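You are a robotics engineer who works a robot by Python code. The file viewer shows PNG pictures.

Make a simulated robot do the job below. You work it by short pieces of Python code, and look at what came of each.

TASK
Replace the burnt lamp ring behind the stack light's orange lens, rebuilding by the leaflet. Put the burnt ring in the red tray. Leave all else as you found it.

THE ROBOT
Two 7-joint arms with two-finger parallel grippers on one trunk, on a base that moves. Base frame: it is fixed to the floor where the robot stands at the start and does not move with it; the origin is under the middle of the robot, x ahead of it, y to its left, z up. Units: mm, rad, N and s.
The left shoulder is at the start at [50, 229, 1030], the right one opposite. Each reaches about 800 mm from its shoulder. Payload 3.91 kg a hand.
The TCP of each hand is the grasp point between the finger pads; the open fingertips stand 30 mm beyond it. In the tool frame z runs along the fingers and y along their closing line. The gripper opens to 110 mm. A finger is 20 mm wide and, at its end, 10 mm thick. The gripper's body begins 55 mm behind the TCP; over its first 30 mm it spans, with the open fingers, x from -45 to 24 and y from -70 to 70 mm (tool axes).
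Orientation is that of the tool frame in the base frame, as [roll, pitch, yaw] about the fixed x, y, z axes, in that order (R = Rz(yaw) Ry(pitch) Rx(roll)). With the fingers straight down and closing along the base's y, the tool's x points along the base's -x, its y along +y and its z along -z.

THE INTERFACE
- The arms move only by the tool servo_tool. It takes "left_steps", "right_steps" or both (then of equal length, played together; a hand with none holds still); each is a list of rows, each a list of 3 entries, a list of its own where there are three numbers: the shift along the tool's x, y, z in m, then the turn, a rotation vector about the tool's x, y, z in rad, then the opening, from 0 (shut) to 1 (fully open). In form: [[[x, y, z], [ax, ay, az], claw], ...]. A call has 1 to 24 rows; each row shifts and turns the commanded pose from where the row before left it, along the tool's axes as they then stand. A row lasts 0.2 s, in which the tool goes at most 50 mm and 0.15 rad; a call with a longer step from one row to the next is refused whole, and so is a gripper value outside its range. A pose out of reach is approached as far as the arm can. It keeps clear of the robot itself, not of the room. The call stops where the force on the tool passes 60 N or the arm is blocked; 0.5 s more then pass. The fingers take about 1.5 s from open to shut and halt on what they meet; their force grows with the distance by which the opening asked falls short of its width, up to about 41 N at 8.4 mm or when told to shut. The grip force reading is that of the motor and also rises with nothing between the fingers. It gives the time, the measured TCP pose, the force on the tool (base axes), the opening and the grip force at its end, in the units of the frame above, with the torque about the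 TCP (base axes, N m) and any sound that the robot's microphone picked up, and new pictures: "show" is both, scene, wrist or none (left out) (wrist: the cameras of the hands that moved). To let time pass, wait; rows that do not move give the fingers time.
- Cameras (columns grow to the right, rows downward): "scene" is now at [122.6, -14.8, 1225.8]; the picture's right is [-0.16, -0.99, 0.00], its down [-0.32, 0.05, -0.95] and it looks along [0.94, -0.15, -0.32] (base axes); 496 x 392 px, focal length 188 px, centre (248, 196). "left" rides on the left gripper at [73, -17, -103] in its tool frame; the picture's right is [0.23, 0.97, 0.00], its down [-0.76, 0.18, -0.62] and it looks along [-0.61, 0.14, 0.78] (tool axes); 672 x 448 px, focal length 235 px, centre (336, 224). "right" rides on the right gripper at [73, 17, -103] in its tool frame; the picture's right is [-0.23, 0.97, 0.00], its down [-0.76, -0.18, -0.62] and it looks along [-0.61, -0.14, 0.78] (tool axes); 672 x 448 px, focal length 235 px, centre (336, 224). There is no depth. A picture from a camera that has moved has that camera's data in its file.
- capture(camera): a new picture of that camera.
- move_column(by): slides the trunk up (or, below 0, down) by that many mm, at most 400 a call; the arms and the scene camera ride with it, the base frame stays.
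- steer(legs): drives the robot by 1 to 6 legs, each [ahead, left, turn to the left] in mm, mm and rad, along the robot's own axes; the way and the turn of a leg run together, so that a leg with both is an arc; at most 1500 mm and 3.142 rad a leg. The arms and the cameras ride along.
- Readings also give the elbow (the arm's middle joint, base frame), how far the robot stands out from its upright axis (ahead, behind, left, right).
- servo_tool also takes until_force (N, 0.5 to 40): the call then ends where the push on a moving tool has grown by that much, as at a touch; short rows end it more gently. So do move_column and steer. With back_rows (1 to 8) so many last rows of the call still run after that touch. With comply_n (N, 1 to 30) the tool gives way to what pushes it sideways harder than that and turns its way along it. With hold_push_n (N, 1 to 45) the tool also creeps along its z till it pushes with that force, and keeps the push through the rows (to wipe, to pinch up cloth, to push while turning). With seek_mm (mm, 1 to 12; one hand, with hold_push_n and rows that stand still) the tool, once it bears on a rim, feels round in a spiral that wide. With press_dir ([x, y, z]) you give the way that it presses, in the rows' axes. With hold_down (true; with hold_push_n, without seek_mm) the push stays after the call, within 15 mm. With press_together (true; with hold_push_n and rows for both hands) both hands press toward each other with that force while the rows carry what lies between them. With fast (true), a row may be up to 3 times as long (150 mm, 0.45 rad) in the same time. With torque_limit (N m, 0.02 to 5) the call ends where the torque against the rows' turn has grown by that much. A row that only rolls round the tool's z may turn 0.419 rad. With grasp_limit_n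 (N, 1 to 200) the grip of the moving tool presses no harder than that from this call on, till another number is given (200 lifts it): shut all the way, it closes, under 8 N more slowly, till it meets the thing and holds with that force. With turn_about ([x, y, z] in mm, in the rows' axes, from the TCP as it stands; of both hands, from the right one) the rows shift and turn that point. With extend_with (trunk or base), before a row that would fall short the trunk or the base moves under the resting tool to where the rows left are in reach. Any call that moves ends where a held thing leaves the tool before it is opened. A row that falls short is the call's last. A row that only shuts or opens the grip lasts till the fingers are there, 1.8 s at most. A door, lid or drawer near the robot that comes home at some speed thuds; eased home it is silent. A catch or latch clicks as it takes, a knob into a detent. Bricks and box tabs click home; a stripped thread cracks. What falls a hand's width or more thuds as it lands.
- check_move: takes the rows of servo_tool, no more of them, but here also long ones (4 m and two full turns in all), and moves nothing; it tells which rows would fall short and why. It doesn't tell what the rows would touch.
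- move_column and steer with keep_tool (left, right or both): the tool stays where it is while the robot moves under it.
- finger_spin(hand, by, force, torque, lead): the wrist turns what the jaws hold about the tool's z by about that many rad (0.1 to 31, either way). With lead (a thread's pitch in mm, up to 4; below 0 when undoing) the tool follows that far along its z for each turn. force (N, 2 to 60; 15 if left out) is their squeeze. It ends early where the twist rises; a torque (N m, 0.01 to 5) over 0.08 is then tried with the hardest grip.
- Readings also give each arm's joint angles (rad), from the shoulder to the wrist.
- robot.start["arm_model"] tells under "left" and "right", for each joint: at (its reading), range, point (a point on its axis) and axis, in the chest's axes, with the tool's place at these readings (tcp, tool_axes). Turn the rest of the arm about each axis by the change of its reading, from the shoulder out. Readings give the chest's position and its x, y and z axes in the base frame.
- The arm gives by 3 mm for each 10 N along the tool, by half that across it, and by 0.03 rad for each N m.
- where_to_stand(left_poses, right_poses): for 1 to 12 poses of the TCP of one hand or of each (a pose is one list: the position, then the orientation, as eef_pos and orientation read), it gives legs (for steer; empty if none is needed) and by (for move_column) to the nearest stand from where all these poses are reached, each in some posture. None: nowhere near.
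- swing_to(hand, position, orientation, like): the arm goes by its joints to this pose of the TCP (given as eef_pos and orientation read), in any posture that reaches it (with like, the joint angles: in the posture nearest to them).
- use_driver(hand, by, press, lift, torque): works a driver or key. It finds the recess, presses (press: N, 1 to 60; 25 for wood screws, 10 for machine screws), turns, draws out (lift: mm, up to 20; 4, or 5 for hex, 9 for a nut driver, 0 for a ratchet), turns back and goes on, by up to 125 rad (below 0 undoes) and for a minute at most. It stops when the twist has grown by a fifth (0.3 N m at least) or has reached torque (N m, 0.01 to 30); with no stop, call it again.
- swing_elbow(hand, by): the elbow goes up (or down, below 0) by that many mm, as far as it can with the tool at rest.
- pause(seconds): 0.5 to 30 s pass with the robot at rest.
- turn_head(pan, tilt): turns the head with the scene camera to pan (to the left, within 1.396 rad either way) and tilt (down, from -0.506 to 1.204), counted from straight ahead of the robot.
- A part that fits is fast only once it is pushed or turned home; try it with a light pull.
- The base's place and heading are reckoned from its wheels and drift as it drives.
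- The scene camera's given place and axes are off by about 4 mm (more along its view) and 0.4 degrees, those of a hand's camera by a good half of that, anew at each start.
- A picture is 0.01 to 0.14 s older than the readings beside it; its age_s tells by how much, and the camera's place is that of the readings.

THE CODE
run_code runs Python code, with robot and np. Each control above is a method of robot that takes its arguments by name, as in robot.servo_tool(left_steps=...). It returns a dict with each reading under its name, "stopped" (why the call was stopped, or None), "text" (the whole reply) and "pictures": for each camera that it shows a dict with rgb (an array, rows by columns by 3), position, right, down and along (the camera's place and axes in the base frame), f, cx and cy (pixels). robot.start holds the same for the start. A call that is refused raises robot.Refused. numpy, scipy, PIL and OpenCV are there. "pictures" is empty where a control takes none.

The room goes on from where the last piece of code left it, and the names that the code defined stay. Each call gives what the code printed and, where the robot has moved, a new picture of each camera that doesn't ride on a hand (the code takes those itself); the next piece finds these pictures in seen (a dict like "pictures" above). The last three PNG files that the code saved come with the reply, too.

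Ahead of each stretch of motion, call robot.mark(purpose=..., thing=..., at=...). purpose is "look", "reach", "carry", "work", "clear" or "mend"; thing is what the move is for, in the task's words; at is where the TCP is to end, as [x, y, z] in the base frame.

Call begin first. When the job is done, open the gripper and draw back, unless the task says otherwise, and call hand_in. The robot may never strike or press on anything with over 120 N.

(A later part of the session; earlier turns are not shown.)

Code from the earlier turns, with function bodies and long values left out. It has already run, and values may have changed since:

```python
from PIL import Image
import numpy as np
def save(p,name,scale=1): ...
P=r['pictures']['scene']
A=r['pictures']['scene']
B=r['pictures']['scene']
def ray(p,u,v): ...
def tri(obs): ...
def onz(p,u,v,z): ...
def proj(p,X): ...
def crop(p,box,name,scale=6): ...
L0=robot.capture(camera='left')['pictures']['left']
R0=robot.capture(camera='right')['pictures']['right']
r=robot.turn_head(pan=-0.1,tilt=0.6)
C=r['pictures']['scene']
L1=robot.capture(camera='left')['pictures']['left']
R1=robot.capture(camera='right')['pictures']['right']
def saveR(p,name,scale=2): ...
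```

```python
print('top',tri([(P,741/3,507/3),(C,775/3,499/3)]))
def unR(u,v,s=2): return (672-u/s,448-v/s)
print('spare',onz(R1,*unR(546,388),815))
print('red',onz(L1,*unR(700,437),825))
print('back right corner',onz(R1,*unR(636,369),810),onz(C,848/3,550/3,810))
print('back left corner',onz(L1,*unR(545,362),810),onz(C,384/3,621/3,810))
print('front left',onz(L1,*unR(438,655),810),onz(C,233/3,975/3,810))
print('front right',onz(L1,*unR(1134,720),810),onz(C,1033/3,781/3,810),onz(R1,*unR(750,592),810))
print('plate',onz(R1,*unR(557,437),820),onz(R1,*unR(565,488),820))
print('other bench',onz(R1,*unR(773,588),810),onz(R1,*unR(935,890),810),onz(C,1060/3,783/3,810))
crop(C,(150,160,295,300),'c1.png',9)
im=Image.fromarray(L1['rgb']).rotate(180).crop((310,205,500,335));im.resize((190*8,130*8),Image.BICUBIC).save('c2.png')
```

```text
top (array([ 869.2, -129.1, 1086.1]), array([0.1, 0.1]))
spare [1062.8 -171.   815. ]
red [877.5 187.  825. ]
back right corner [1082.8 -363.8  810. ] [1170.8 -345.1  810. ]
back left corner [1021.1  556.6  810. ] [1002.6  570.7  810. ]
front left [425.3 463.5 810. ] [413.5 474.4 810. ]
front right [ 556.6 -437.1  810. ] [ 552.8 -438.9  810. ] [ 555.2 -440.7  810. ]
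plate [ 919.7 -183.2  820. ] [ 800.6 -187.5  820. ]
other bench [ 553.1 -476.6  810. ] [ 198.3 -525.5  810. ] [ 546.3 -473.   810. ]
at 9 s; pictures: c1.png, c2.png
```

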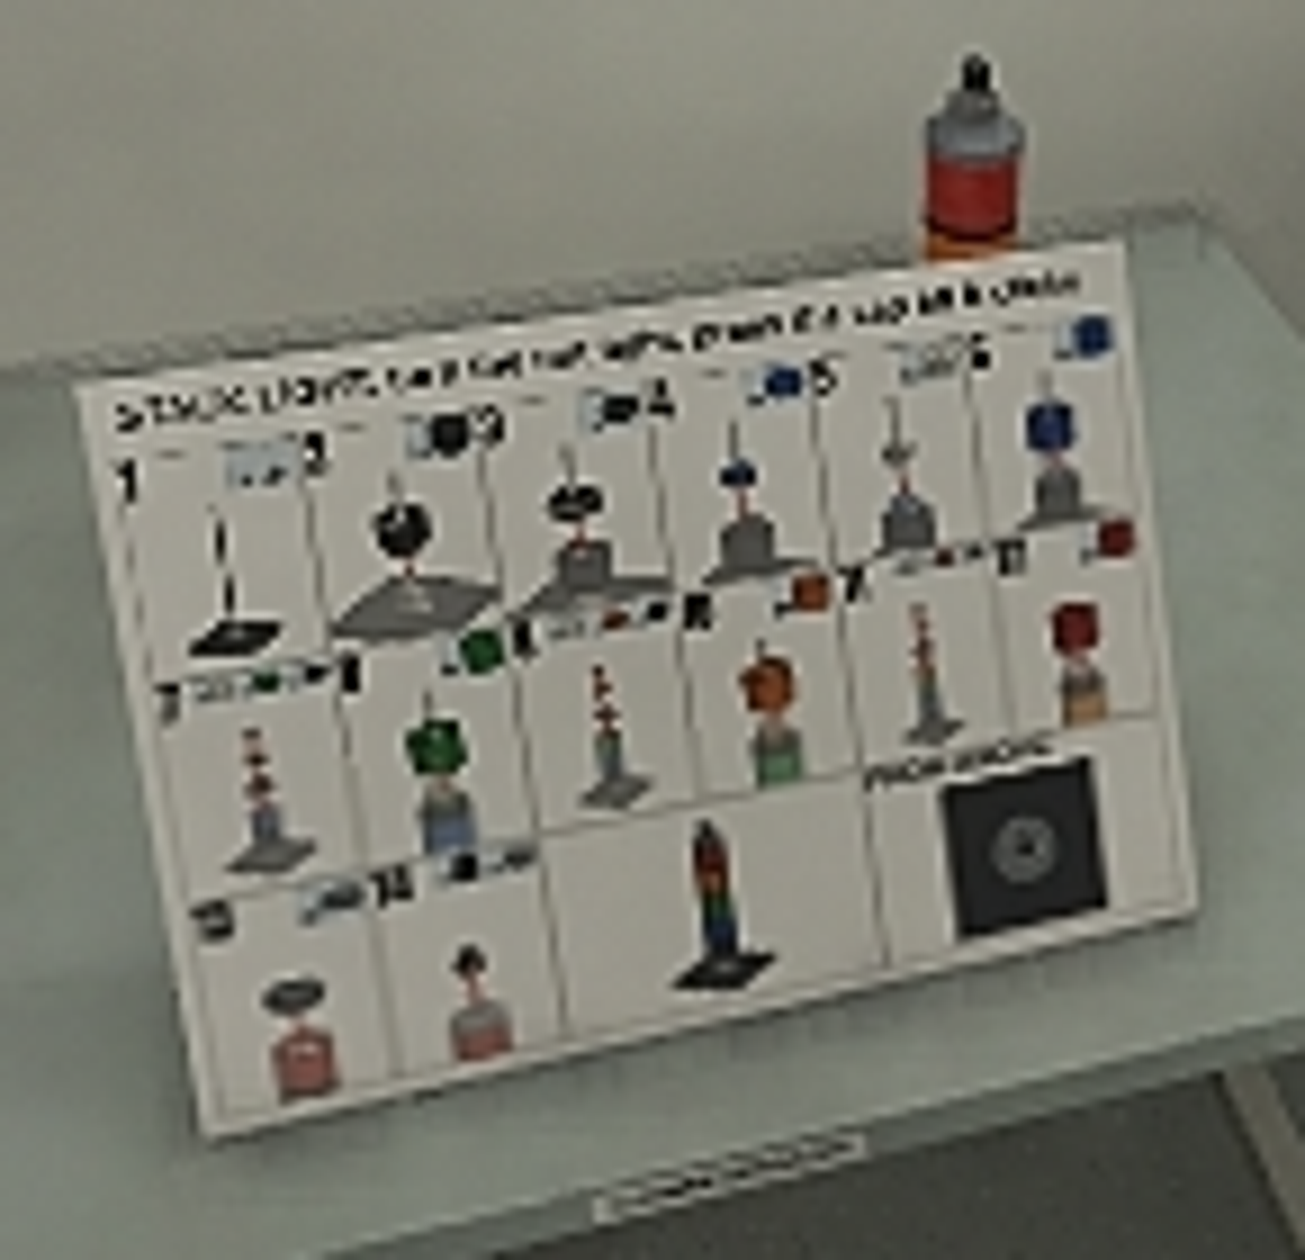

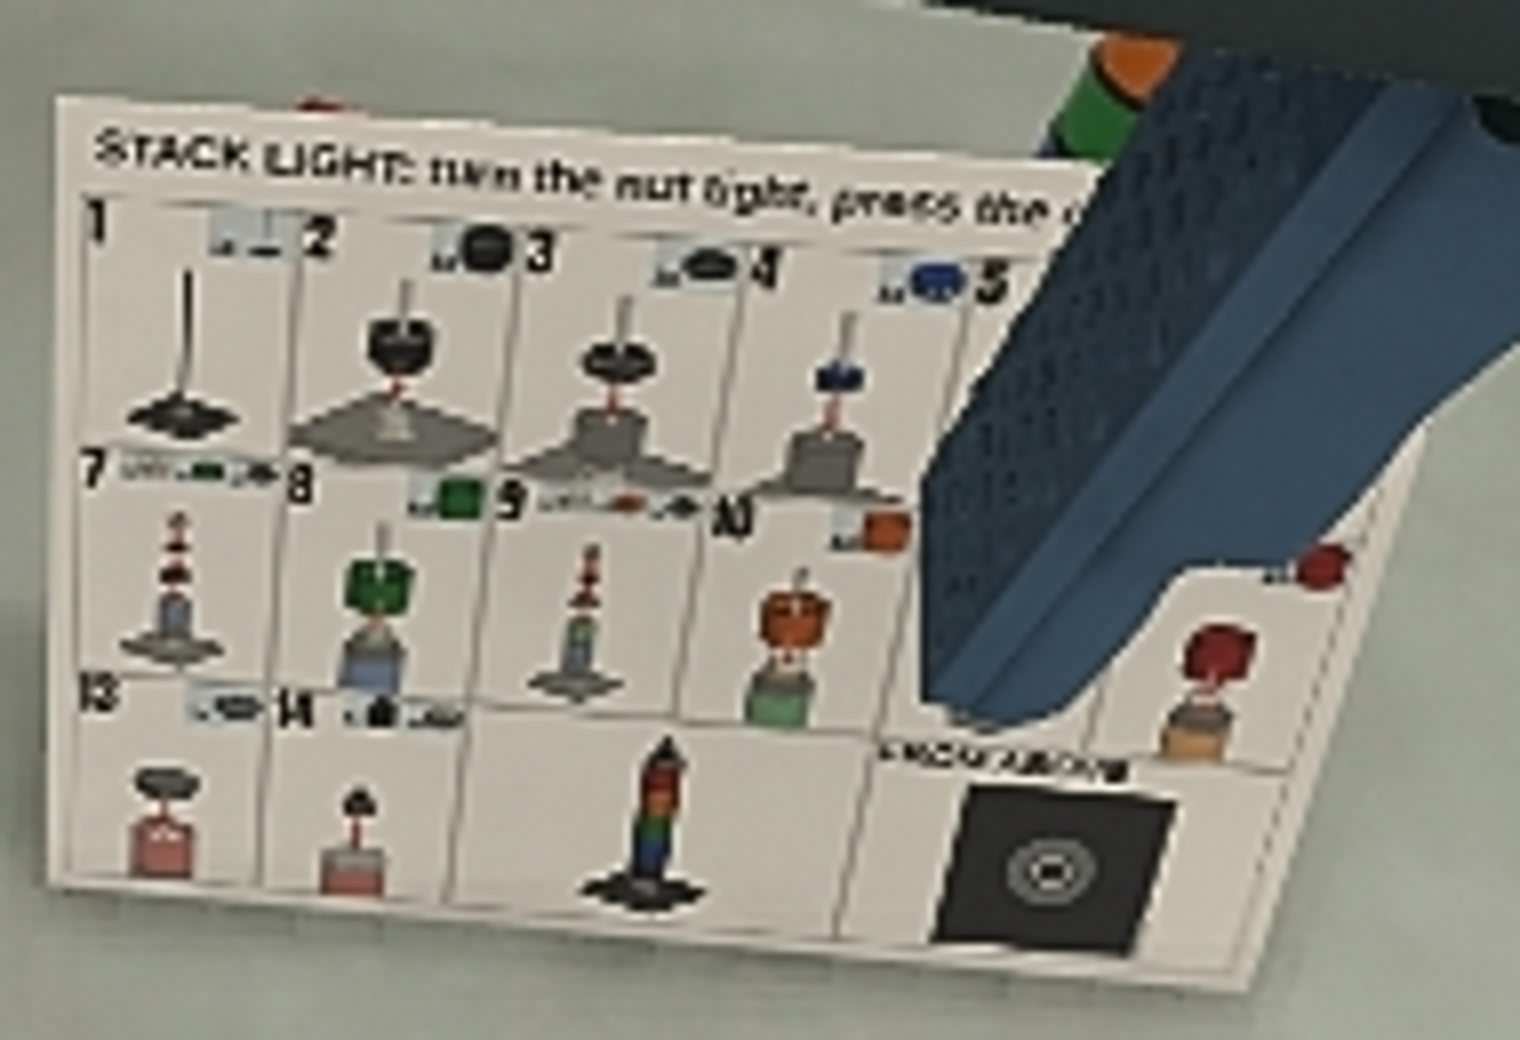

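```python
robot.mark(purpose='look',thing='room for the base at the bench',at=[397,127,1388])
r=robot.turn_head(pan=0.0,tilt=1.15); D=r['pictures']['scene']; save(D,'a.png',3)
print({k:v for k,v in D.items() if k!='rgb'})
down=[np.pi,0,np.pi+0.145]
for nm,ps in [('stack',[[869,-129,1150]+down,[869,-129,950]+down]),('spare',[[1063,-171,840]+down]),('all',[[869,-129,1150]+down,[869,-129,950]+down,[1063,-171,840]+down])]:
    try:
        r=robot.where_to_stand(right_poses=ps); print(nm,r['text'])
    except Exception as e: print(e)
```

```text
{'position': array([ 8.9400e+01, -1.0000e-01,  1.4037e+03]), 'right': array([-0.0017, -1.    ,  0.    ]), 'down': array([-0.9126,  0.0016, -0.4089]), 'along': array([ 4.089e-01, -7.000e-04, -9.126e-01]), 'f': 187.7, 'cx': 248.0, 'cy': 196.0, 'age_s': 0.07}
stack legs: [[300.0, 75.0, 0.0], [0.0, 0.0, 0.262]]
by: -100.0
spare legs: [[300.0, -150.0, 0.0], [0.0, 0.0, 1.047]]
by: -200.0
all legs: [[300.0, -150.0, 0.0], [0.0, 0.0, 1.047]]
by: -200.0
at 11 s; pictures: scene, a.png
```

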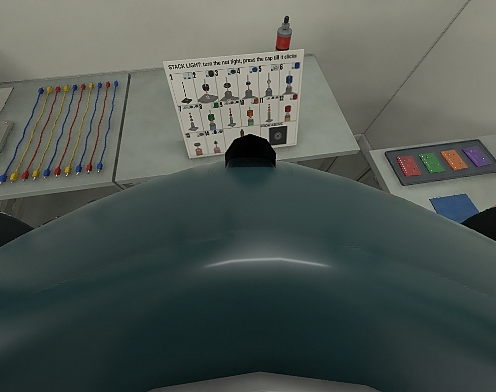

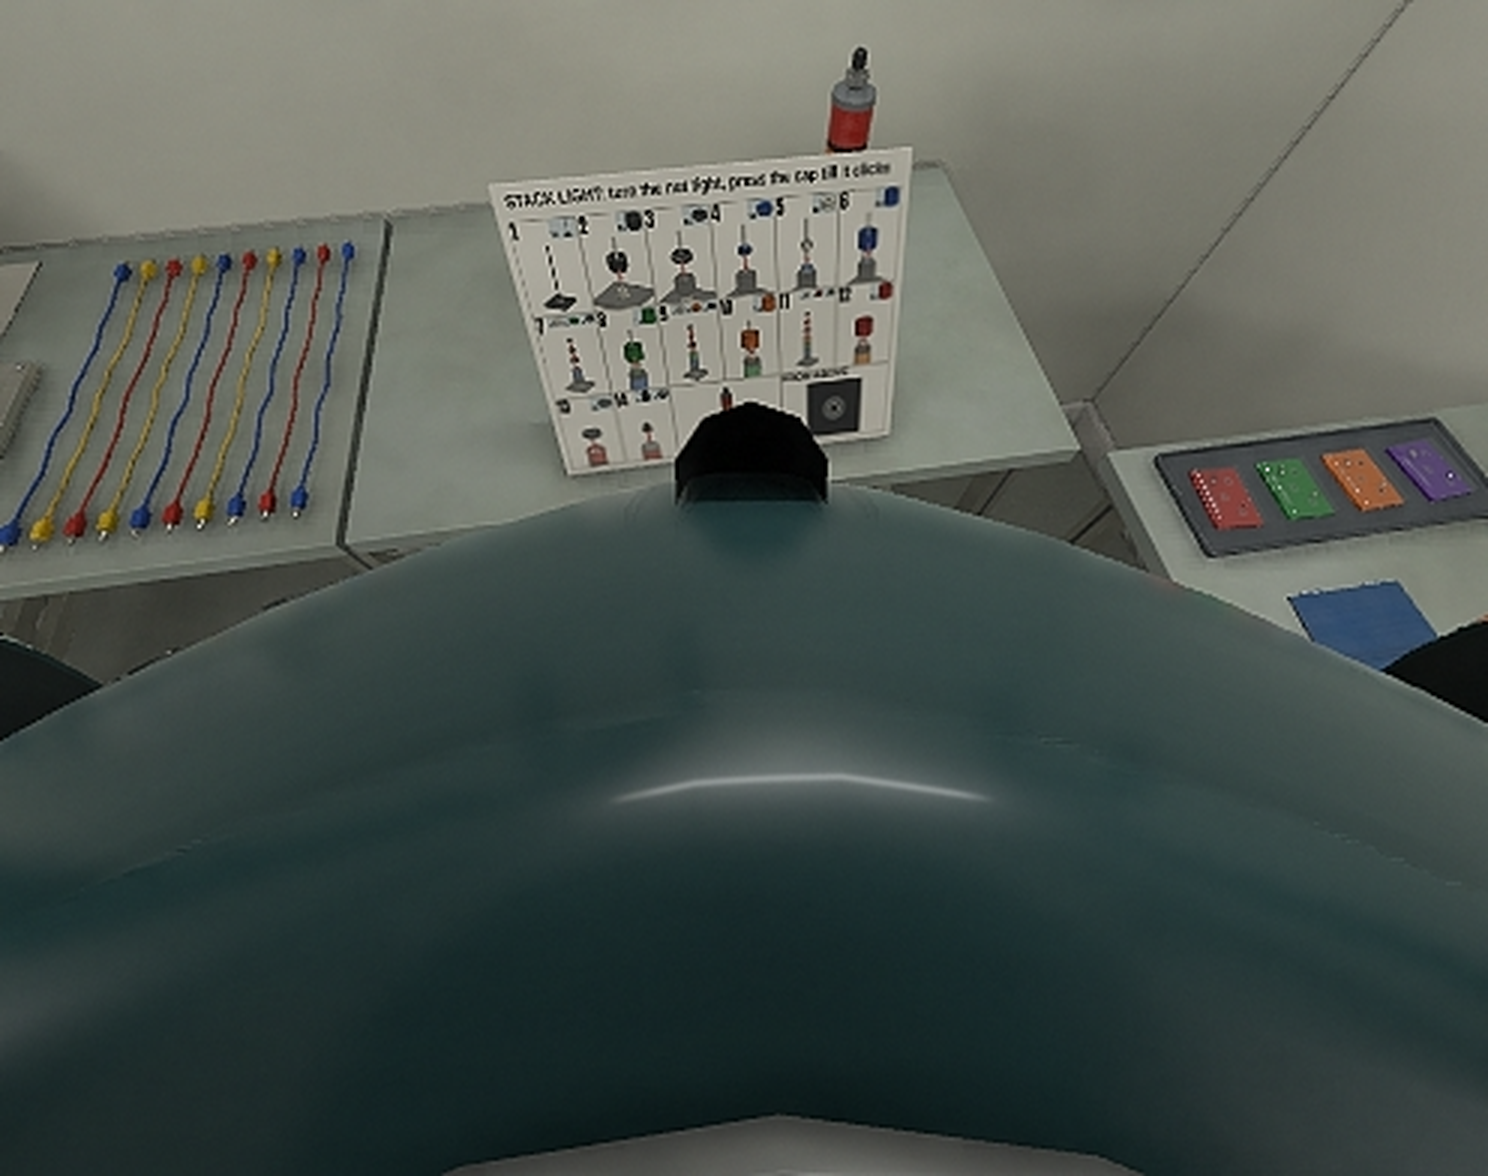

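```python
from scipy.spatial.transform import Rotation as Rot
from scipy.optimize import least_squares
for p in (L0,R0):
    print([list(onz(p,u,0,250)[:2]) for u in (0,150,336,520,671)])
AM=robot.start['arm_model']
def fk(hand,q):
    m=AM[hand];R=np.eye(3);t=np.zeros(3);pts=[]
    for i in range(7):
        a=np.array(m['axis'][i]);a=a/np.linalg.norm(a);p=np.array(m['point'][i])
        pts.append(R@p+t)
        Ri=Rot.from_rotvec(a*(q[i]-m['at'][i])).as_matrix()
        t=R@(p-Ri@p)+t;R=R@Ri
    return R@np.array(m['tcp'])+t, R@np.array(m['tool_axes']).T, np.array(pts)
print(fk('right',[-0.284, 2.442, 0.73, 1.555, -0.726, 1.787, -2.604]))
print(fk('right',[0]*7))
print('top',tri([(P,741/3,507/3),(C,775/3,499/3),(D,860/3,47/3)]))
print('TL',tri([(P,373/3,582/3),(A,1132/3,496/3),(C,474/3,606/3),(D,488/3,184/3),(L1,*unR(634,434)),(R1,*unR(100,540))]))
print('TR',tri([(P,799/3,546/3),(L0,173/2,636/2),(C,825/3,560/3),(D,912/3,147/3),(R1,*unR(520,426))]))
crop(D,(265,10,305,60),'c1.png',20)
```

```text
[[np.float64(475.0), np.float64(-917.7)], [np.float64(369.5), np.float64(-468.0)], [np.float64(238.8), np.float64(89.5)], [np.float64(109.4), np.float64(640.7)], [np.float64(3.4), np.float64(1093.0)]]
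[[np.float64(-4.4), np.float64(-1260.0)], [np.float64(100.7), np.float64(-806.7)], [np.float64(231.1), np.float64(-244.0)], [np.float64(360.3), np.float64(313.1)], [np.float64(466.3), np.float64(770.6)]]
(array([ 389.00356492, -281.62107859,  120.85265868]), array([[-9.99999628e-01,  2.61255214e-04,  9.97676381e-04],
       [ 2.60303083e-04,  9.99999743e-01, -8.33857675e-04],
       [-9.98013784e-04, -8.33757413e-04, -9.99999280e-01]]), array([[  50.        , -164.6       ,    0.        ],
       [  50.        , -229.        ,    0.        ],
       [  69.96148796, -288.84104132,   68.31726555],
       [ 133.15424626, -418.40567955,  231.74777011],
       [ 217.68400593, -383.45984048,  267.03527586],
       [ 388.88996909, -281.40559595,  310.85250253],
       [ 388.92287299, -281.46800031,  255.85254778]]))
(array([  50.05558548, -229.09108385, -800.04214596]), array([[-1.00000015e+00, -9.19145039e-05,  1.39031752e-04],
       [-9.20302536e-05,  1.00000012e+00,  3.07330326e-05],
       [-1.39154584e-04,  3.05602538e-05, -1.00000011e+00]]), array([[  50.        , -164.6       ,    0.        ],
       [  50.        , -229.        ,    0.        ],
       [  50.03100487, -229.04458694,  -92.98740265],
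       [  69.9933397 , -229.01993927, -309.99282788],
       [  49.97901804, -229.04576726, -405.96744047],
       [  50.05581028, -229.05936574, -610.04216678],
       [  50.09079626, -229.05470626, -665.04215545]]))
top (array([ 872. , -128.7, 1085.9]), array([1. , 1.2, 2.1]))
TL (array([ 662.3,  242.2, 1069.1]), array([4.1, 1.1, 2.9, 1.9, 6.6, 4.8]))
TR (array([ 724.7, -172.4, 1066.5]), array([1.2, 5.2, 1.3, 2.8, 3.6]))
at 11 s; pictures: c1.png
```

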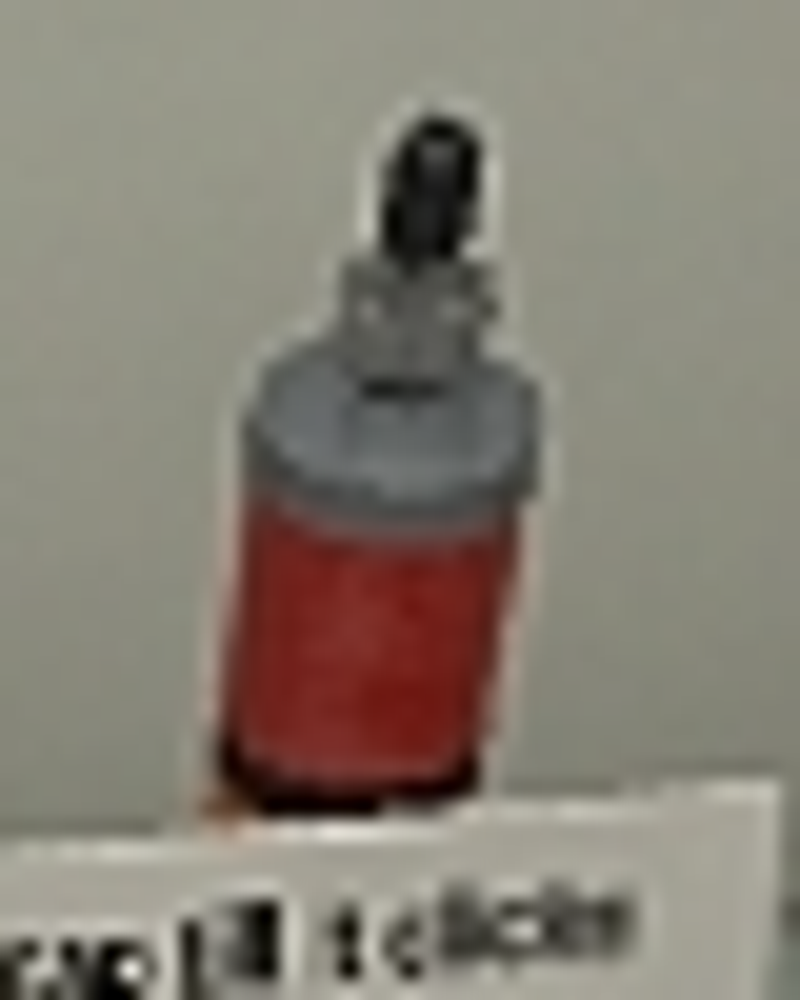

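```python
O=np.array([553.,-439.]);ang=0.145
U=np.array([np.cos(ang),np.sin(ang)]);V=np.array([-np.sin(ang),np.cos(ang)])
def W(u,v,z=None):
    p=O+u*U+v*V
    return p if z is None else np.array([p[0],p[1],z])
def UV(p):
    d=np.array(p[:2])-O
    return np.round([d@U,d@V]+list(p[2:]),1)
def leg_to(cur,tgt):
    x,y,h=cur;th=tgt[2]-h
    d=np.array([tgt[0]-x,tgt[1]-y]);a=-(h+th/2)
    d=np.array([[np.cos(a),-np.sin(a)],[np.sin(a),np.cos(a)]])@d
    if abs(th)>1e-6: d=d*(th/2)/np.sin(th/2)
    return [float(d[0]),float(d[1]),float(th)]
robot.mark(purpose='reach',thing='stack light (drive to the bench)',at=[620,-280,1395])
lg=leg_to([1.3,-0.2,-0.002],[200,-60,0.2]);print(lg)
r=robot.steer(legs=[lg]);print(r['text'])
r2=robot.turn_head(pan=-0.3,tilt=0.65);E=r2['pictures']['scene'];save(E,'a.png',3)
L2=robot.capture(camera='left')['pictures']['left'];R2=robot.capture(camera='right')['pictures']['right']
saveR(L2,'left.png');saveR(R2,'right.png')
```

```text
[192.14304020434395, -79.28109438538982, 0.202]
time: 12.6
left_eef_pos: [559.1, 148.7, 1389.3]
left_orientation: [3.141, 0.001, -2.927]
left_ft_force: [0.7, -0.2, -0.3]
left_ft_torque: [-0.01, 0.0, 0.01]
left_width: 109.9
left_finger_force: 0.0
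left_joint angles: [2.197, 0.517, -1.436, 1.51, -1.007, 2.011, -1.979]
left_elbow: [388.2, 357.4, 1439.6]
right_eef_pos: [636.7, -253.7, 1396.4]
right_orientation: [-3.141, 0.0, -2.928]
right_ft_force: [-0.1, -0.3, -0.1]
right_ft_torque: [0.03, 0.04, 0.0]
right_width: 110.0
right_finger_force: 0.1
right_joint angles: [-0.284, 2.443, 0.731, 1.552, -0.724, 1.789, -2.606]
right_elbow: [412.9, -438.3, 1509.4]
trunk travel left (down, up): [-495.0, 8.0]
robot x, y, heading: [195.3, -56.1, 0.216]
stands out: [442.0, 295.0, 430.0, 493.0]
chest position: [197.0, -59.8, 1275.3]
chest axes: [[0.9775, 0.2111, -0.0005], [-0.2111, 0.9775, 0.0002], [0.0005, 0.0, 1.0]]
head pan, tilt: [-0.002, 1.15]
at 14 s; pictures: scene, a.png, left.png, right.png
```

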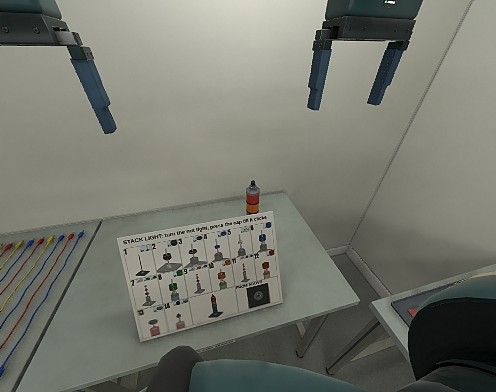

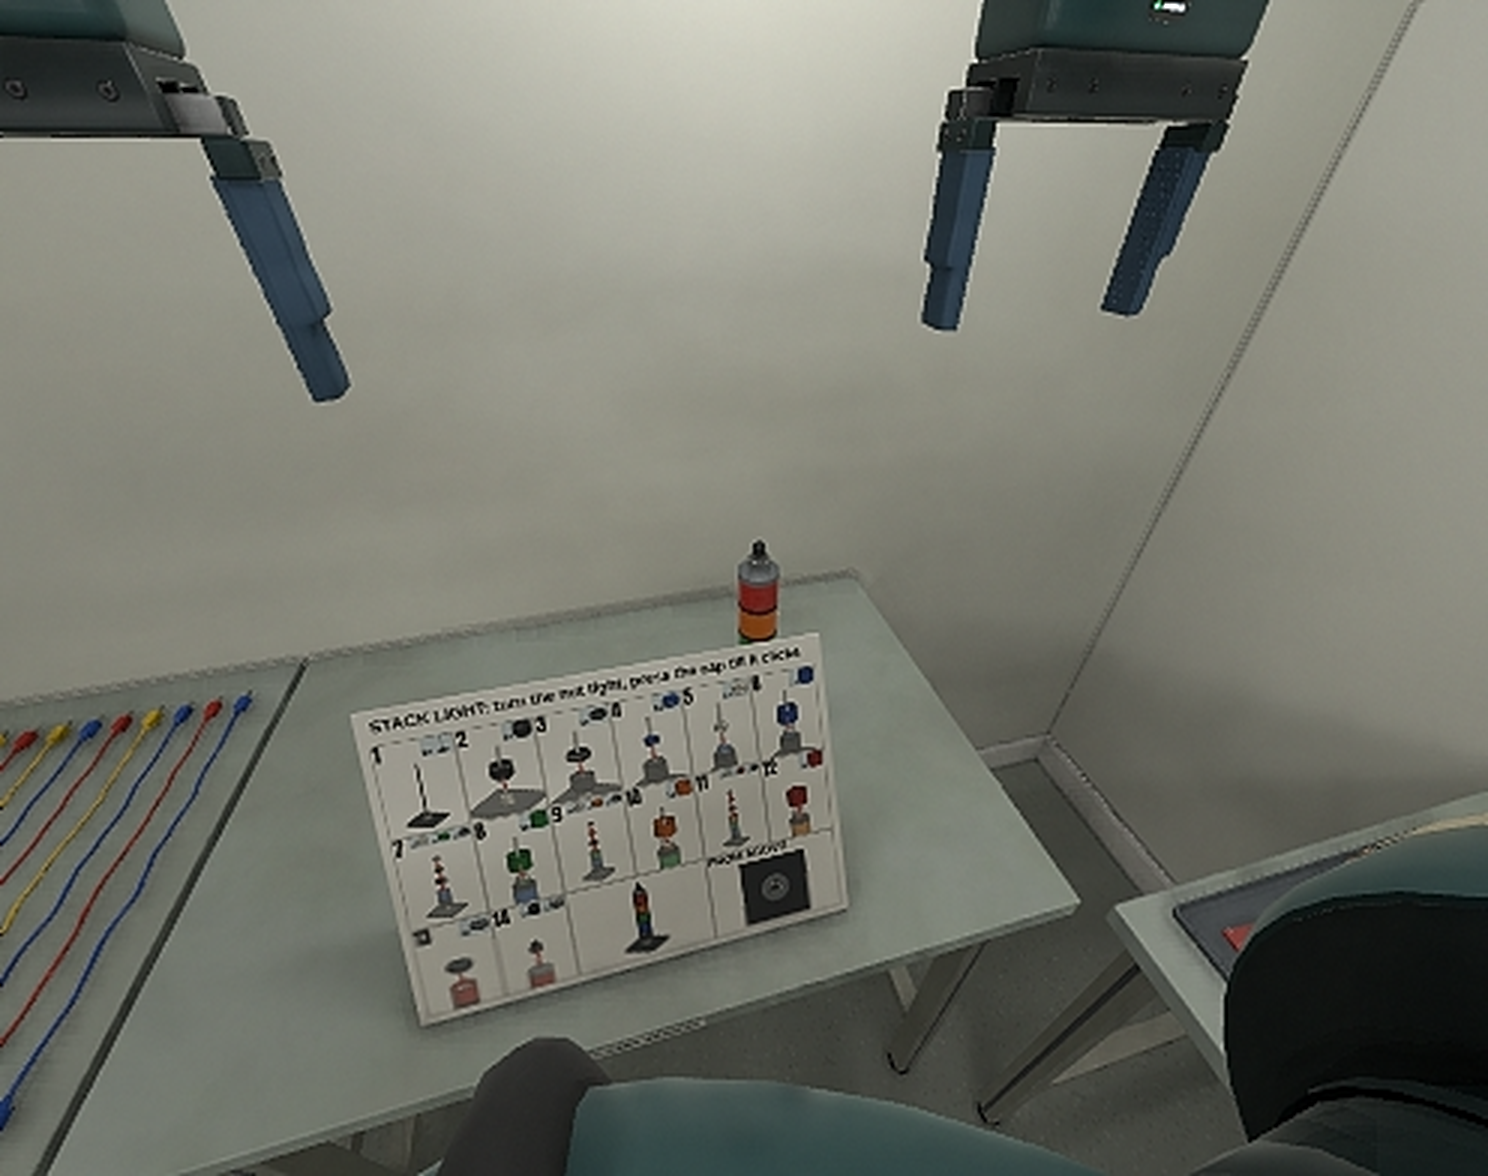

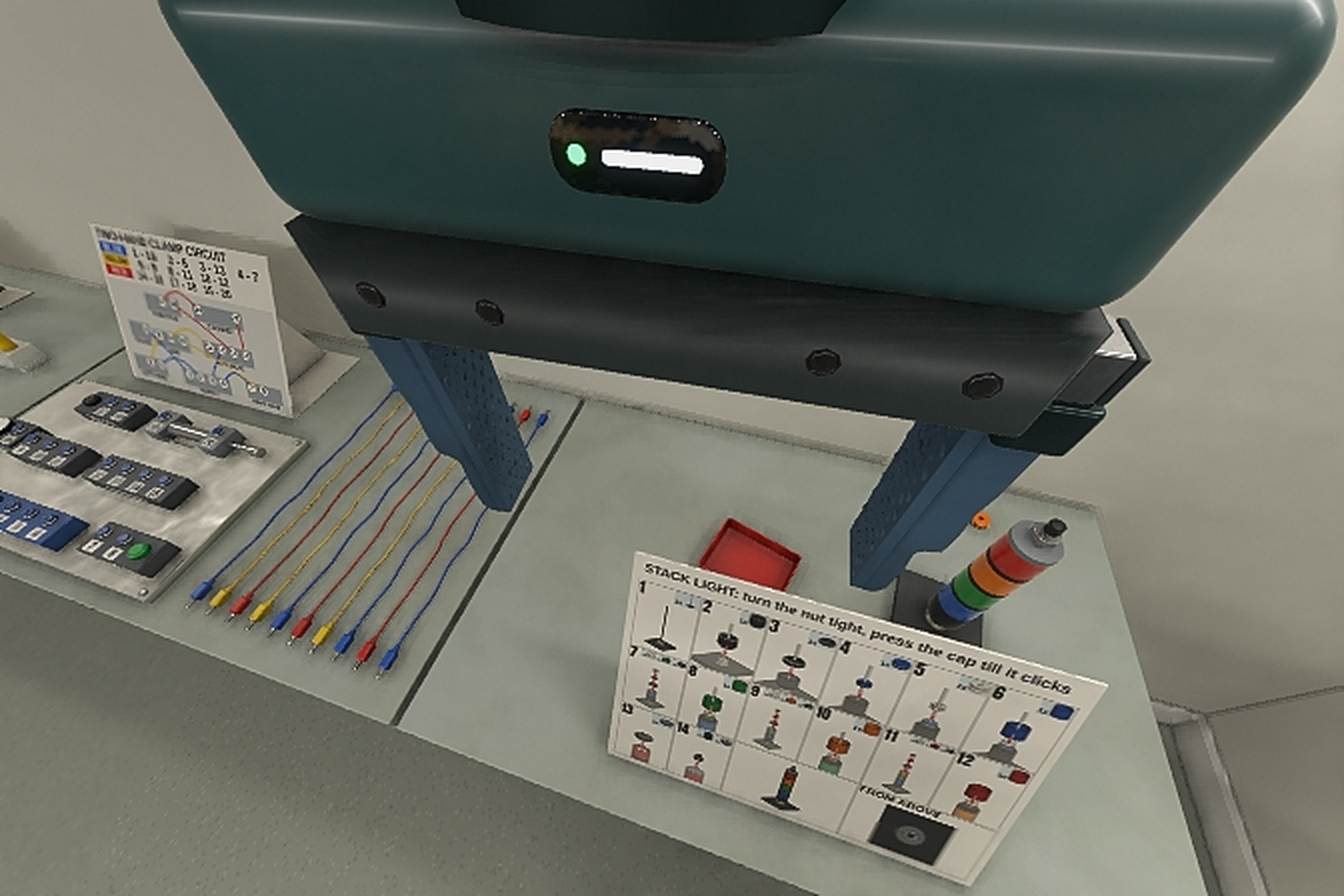

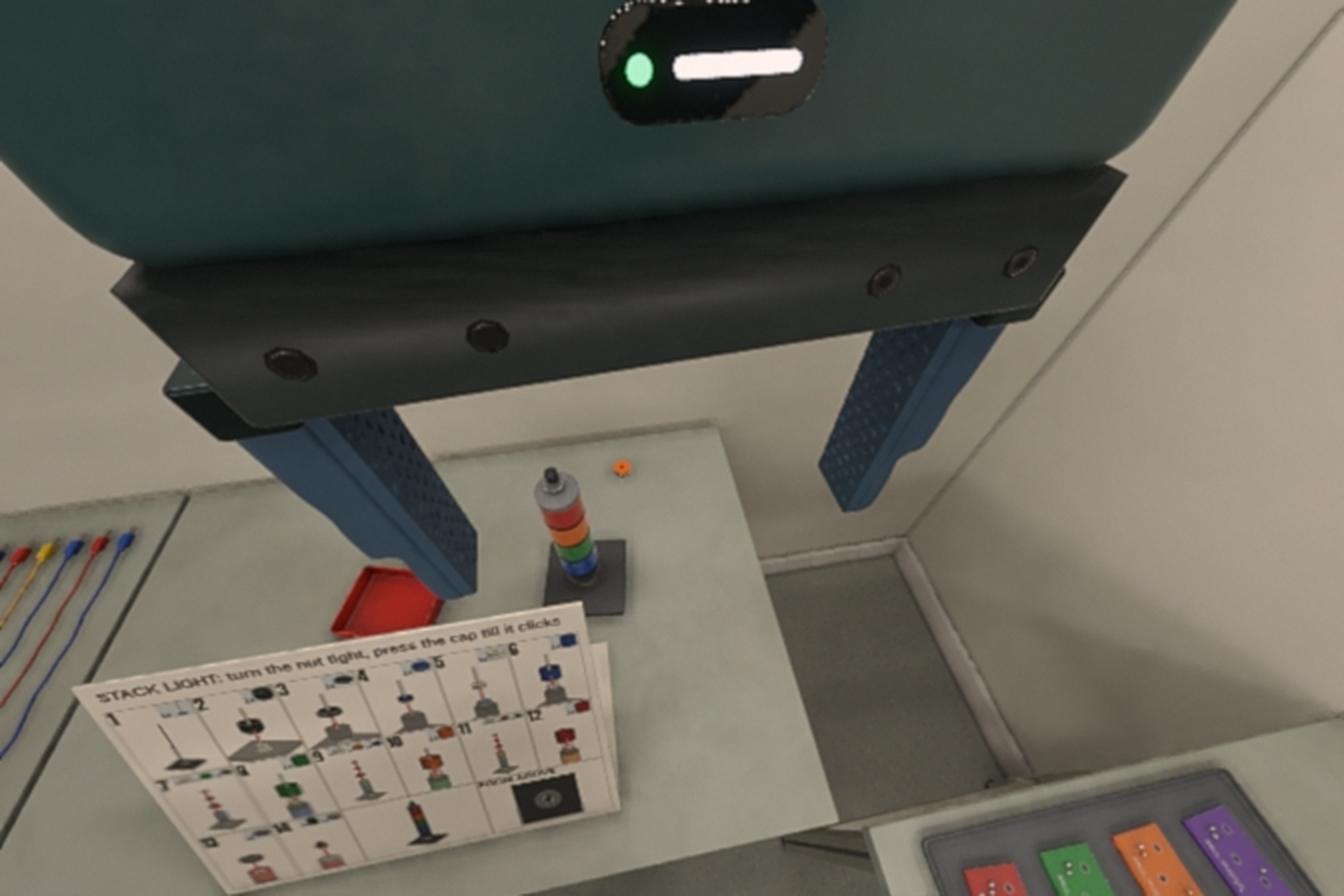

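```python
def T(obs):
    x,r=tri(obs);return x,UV(x),r
print('top',T([(E,758/3,543/3),(L2,*unR(1057,525)),(R2,*unR(550,471))]))
print('spare',T([(L2,*unR(981,520)),(R2,*unR(622,467))]))
print('tray BL',T([(L2,*unR(729,518)),(R2,*unR(366,567))]))
for a in [(729,518),(801,557),(700,560),(786,592)]: print('tray',UV(onz(L2,*unR(*a),828)))
for a in [(366,567),(332,629),(444,600)]: print('tray',UV(onz(R2,*unR(*a),828)))
for a in [(625,540),(625,612),(545,608)]: print('plate',UV(onz(R2,*unR(*a),820)))
print('TL',T([(E,351/3,714/3),(L2,*unR(636,551)),(R2,*unR(73,688))]))
print('TR',T([(E,818/3,632/3),(L2,*unR(1107,685)),(R2,*unR(581,601))]))
print('BR',T([(E,847/3,908/3),(L2,*unR(968,885)),(R2,*unR(620,809))]))
print('foot',UV(onz(R2,*unR(607,643),812)))
print('corner',T([(E,1080/3,903/3),(R2,*unR(836,820))]))
print('backcorner',T([(L2,*unR(1100,512)),(R2,*unR(718,427))]))
def cropR(p,box,name,scale=6):
    im=Image.fromarray(np.asarray(p['rgb']).astype('uint8')).rotate(180).crop(box)
    im.resize((int(im.width*scale),int(im.height*scale)),Image.BICUBIC).save(name)
cropR(L2,(295,265,560,448),'c1.png',6)
cropR(L2,(440,245,545,325),'c2.png',12)
cropR(R2,(250,220,330,315),'c3.png',12)
```

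```text
top (array([ 859.8, -124.9, 1087.3]), array([ 349. ,  266.5, 1087.3]), array([1.4, 2.6, 1.3]))
spare (array([1058.4, -170.9,  820.4]), array([538.8, 192.3, 820.4]), array([2.6, 2.6]))
tray BL (array([866.8, 196.8, 845.5]), array([402.4, 583.8, 845.5]), array([0.9, 0.9]))
tray [413.8 584.5 828. ]
tray [379.8 464.8 828. ]
tray [329.8 610.4 828. ]
tray [318.4 478.3 828. ]
tray [411.1 594.1 828. ]
tray [321.7 619.  828. ]
tray [339.2 470.2 828. ]
plate [397.4 201.4 820. ]
plate [282.5 212.8 820. ]
plate [307.  327.1 820. ]
TL (array([ 657.7,  239.1, 1072.7]), array([ 201.6,  655.9, 1072.7]), array([4.5, 5.1, 1.6]))
TR (array([ 726.1, -169.8, 1066. ]), array([ 210.2,  241.4, 1066. ]), array([1.7, 1. , 0.8]))
BR (array([ 577.6, -192.5,  803.7]), array([ 60. , 240.4, 803.7]), array([3.1, 3.8, 2.4]))
foot [246.  242.5 812. ]
corner (array([ 560. , -444.5,  802.6]), array([  6.1,  -6.5, 802.6]), array([2.6, 2.6]))
backcorner (array([1160. , -350.3,  814.4]), array([6.134e+02, 1.000e-01, 8.144e+02]), array([0.9, 0.9]))
at 14 s; pictures: c1.png, c2.png, c3.png
```

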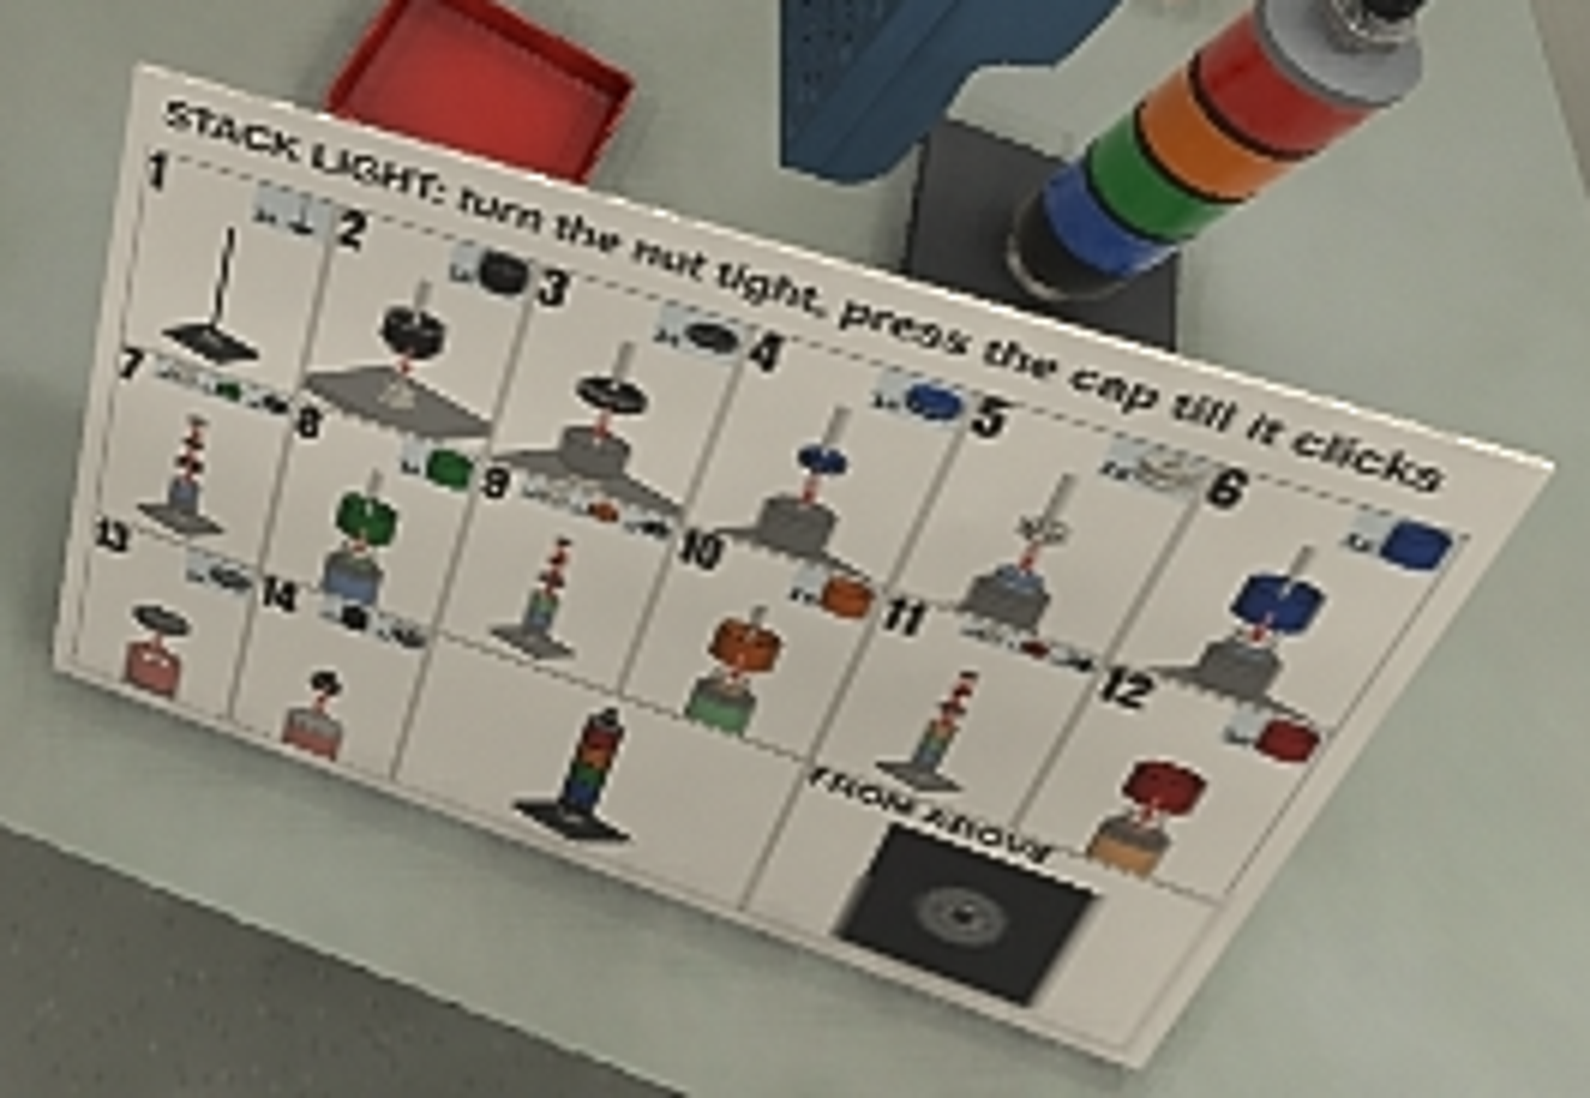

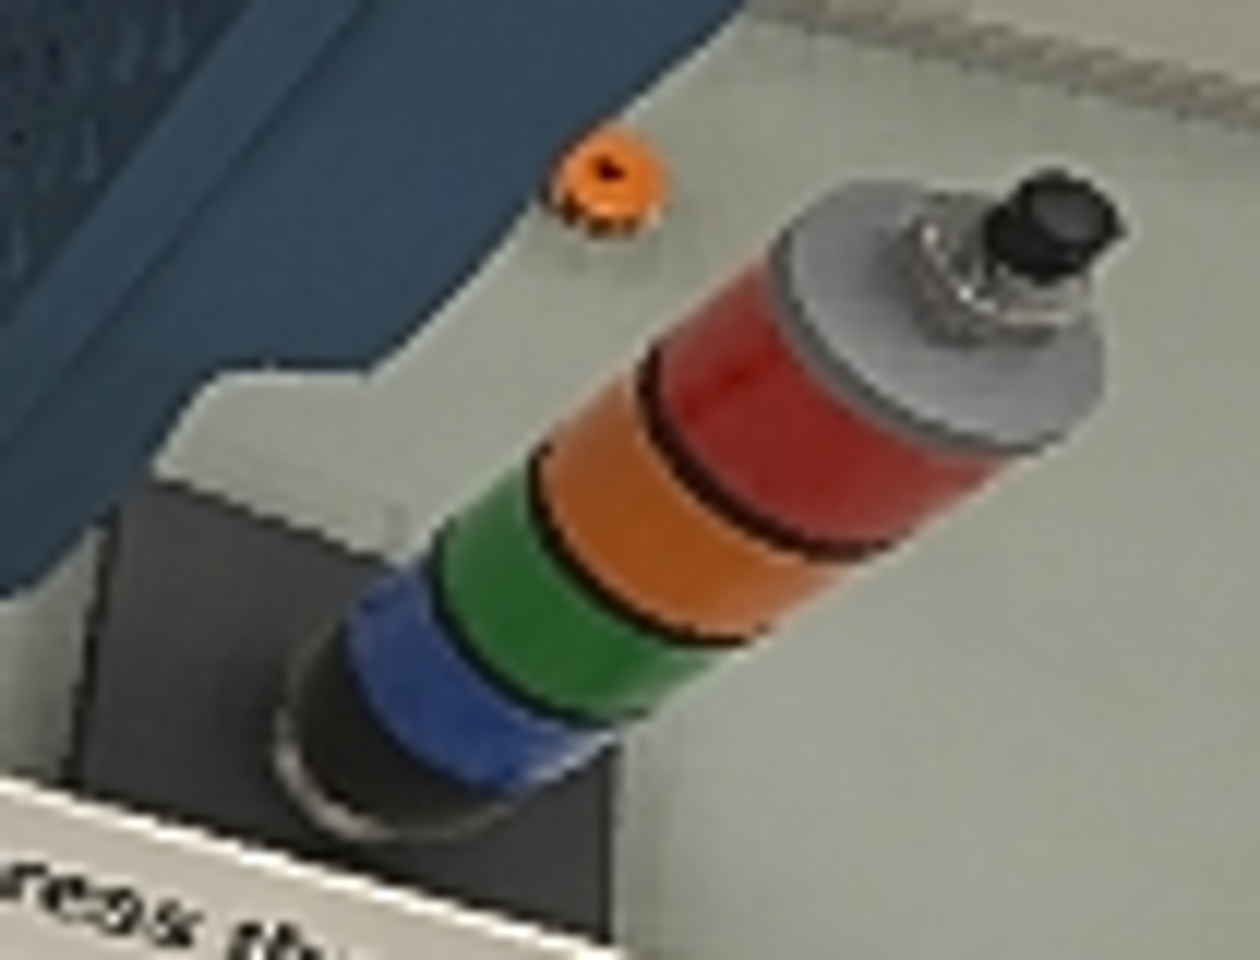

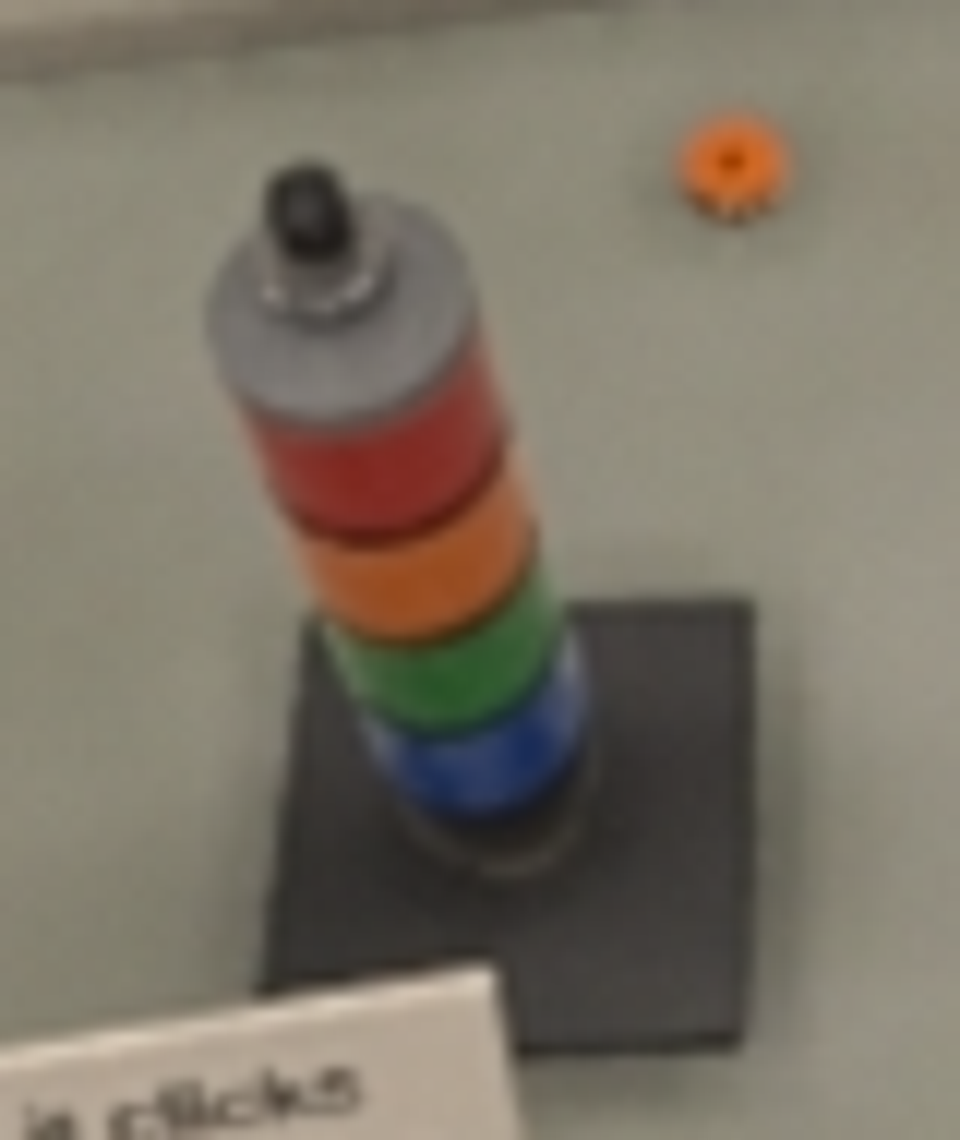

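```python
Z=np.array([0,0,1.]);U3=np.r_[U,0];V3=np.r_[V,0]
def Rlean(az,tilt):
    # az (deg): lean direction, 0 = toward the robot (-u), 90 = to the right (-v); camera on the upper side
    a=np.radians(az);t=np.radians(tilt)
    l=-np.cos(a)*U3-np.sin(a)*V3
    x=-np.cos(t)*l+np.sin(t)*Z;z=-np.sin(t)*l-np.cos(t)*Z
    return np.c_[x,np.cross(z,x),z]
def rpy(R): return [float(a) for a in Rot.from_matrix(R).as_euler('xyz')]
def Rof(o): return Rot.from_euler('xyz',o).as_matrix()
def rows_between(p0,R0,p1,R1,n,c0,c1=None):
    if c1 is None:c1=c0
    rv=Rot.from_matrix(R0.T@R1).as_rotvec();rows=[];R=R0
    for i in range(n):
        rows.append([[float(a) for a in R.T@(np.array(p1)-np.array(p0))/n/1000],[float(a) for a in rv/n],float(c0+(c1-c0)*(i+1)/n)])
        R=R@Rot.from_rotvec(rv/n).as_matrix()
    return rows
st=r2
p0=np.array(st['right_eef_pos']);R0_=Rof(st['right_orientation'])
h=0.216;cx,cy=195.3,-56.1
fw=np.array([np.cos(h),np.sin(h),0]);lf=np.array([-np.sin(h),np.cos(h),0])
c0=np.array([cx,cy,0])
Rv=np.c_[-fw,lf,-Z]
pa=c0+fw*330-lf*150+Z*790
rows=rows_between(p0,R0_,pa,Rv,1,0)
rows+=rows_between(pa,Rv,c0+fw*60-lf*20+Z*790,Rv,15,0)
print(robot.check_move(right_steps=rows)['text'])
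```

```text
right hand would fall short: row 1, 2, 3, 4, 5, 6, 7, 8, 9, 10, 11, 12, 13, 14, 15, 16 (row 1: joint 1, 2 at its end (1 is at the shoulder); short by 179.0 mm and 0.0 rad; no clear posture reaches the last pose from here; it does with the base -200.0 mm ahead and 0.0 to the left; with extend_with the robot looks for a place from which the rows are in reach)
at 14 s; pictures: scene
```

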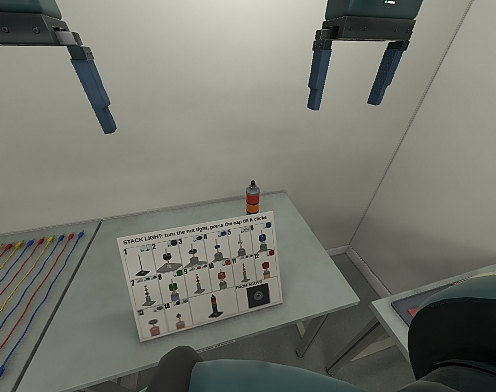

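```python
for d in [260,220,180,150,120,100,80,60]:
    pa=c0+fw*d-lf*0+Z*830
    t=robot.check_move(right_steps=rows_between(p0,R0_,pa,Rv,1,0))['text']
    print(d,t[t.find('rad;'):][:200])
```

```text
260 rad; another posture of the arm reaches the last pose; with extend_with the robot looks for a place from which the rows are in reach)
220 rad; another posture of the arm reaches the last pose; with extend_with the robot looks for a place from which the rows are in reach)
180 rad; no clear posture reaches the last pose from here; it does with the base -71.0 mm ahead and 71.0 to the left; it does with the tool turned by [-0.052, 0.262, 0.0] rad about the base axes; with ext
150 rad; no clear posture reaches the last pose from here; it does with the base -71.0 mm ahead and 71.0 to the left; it does with the tool turned by [-0.105, 0.506, 0.0] rad about the base axes; with ext
120 rad; no clear posture reaches the last pose from here; it does with the base -100.0 mm ahead and 0.0 to the left; with extend_with the robot looks for a place from which the rows are in reach)
100 rad; no clear posture reaches the last pose from here; it does with the base -141.0 mm ahead and 141.0 to the left; with extend_with the robot looks for a place from which the rows are in reach)
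80 rad; no clear posture reaches the last pose from here; it does with the base -141.0 mm ahead and 141.0 to the left; with extend_with the robot looks for a place from which the rows are in reach)
60 rad; no clear posture reaches the last pose from here; it does with the base -200.0 mm ahead and 0.0 to the left; with extend_with the robot looks for a place from which the rows are in reach)
at 14 s; pictures: scene
```

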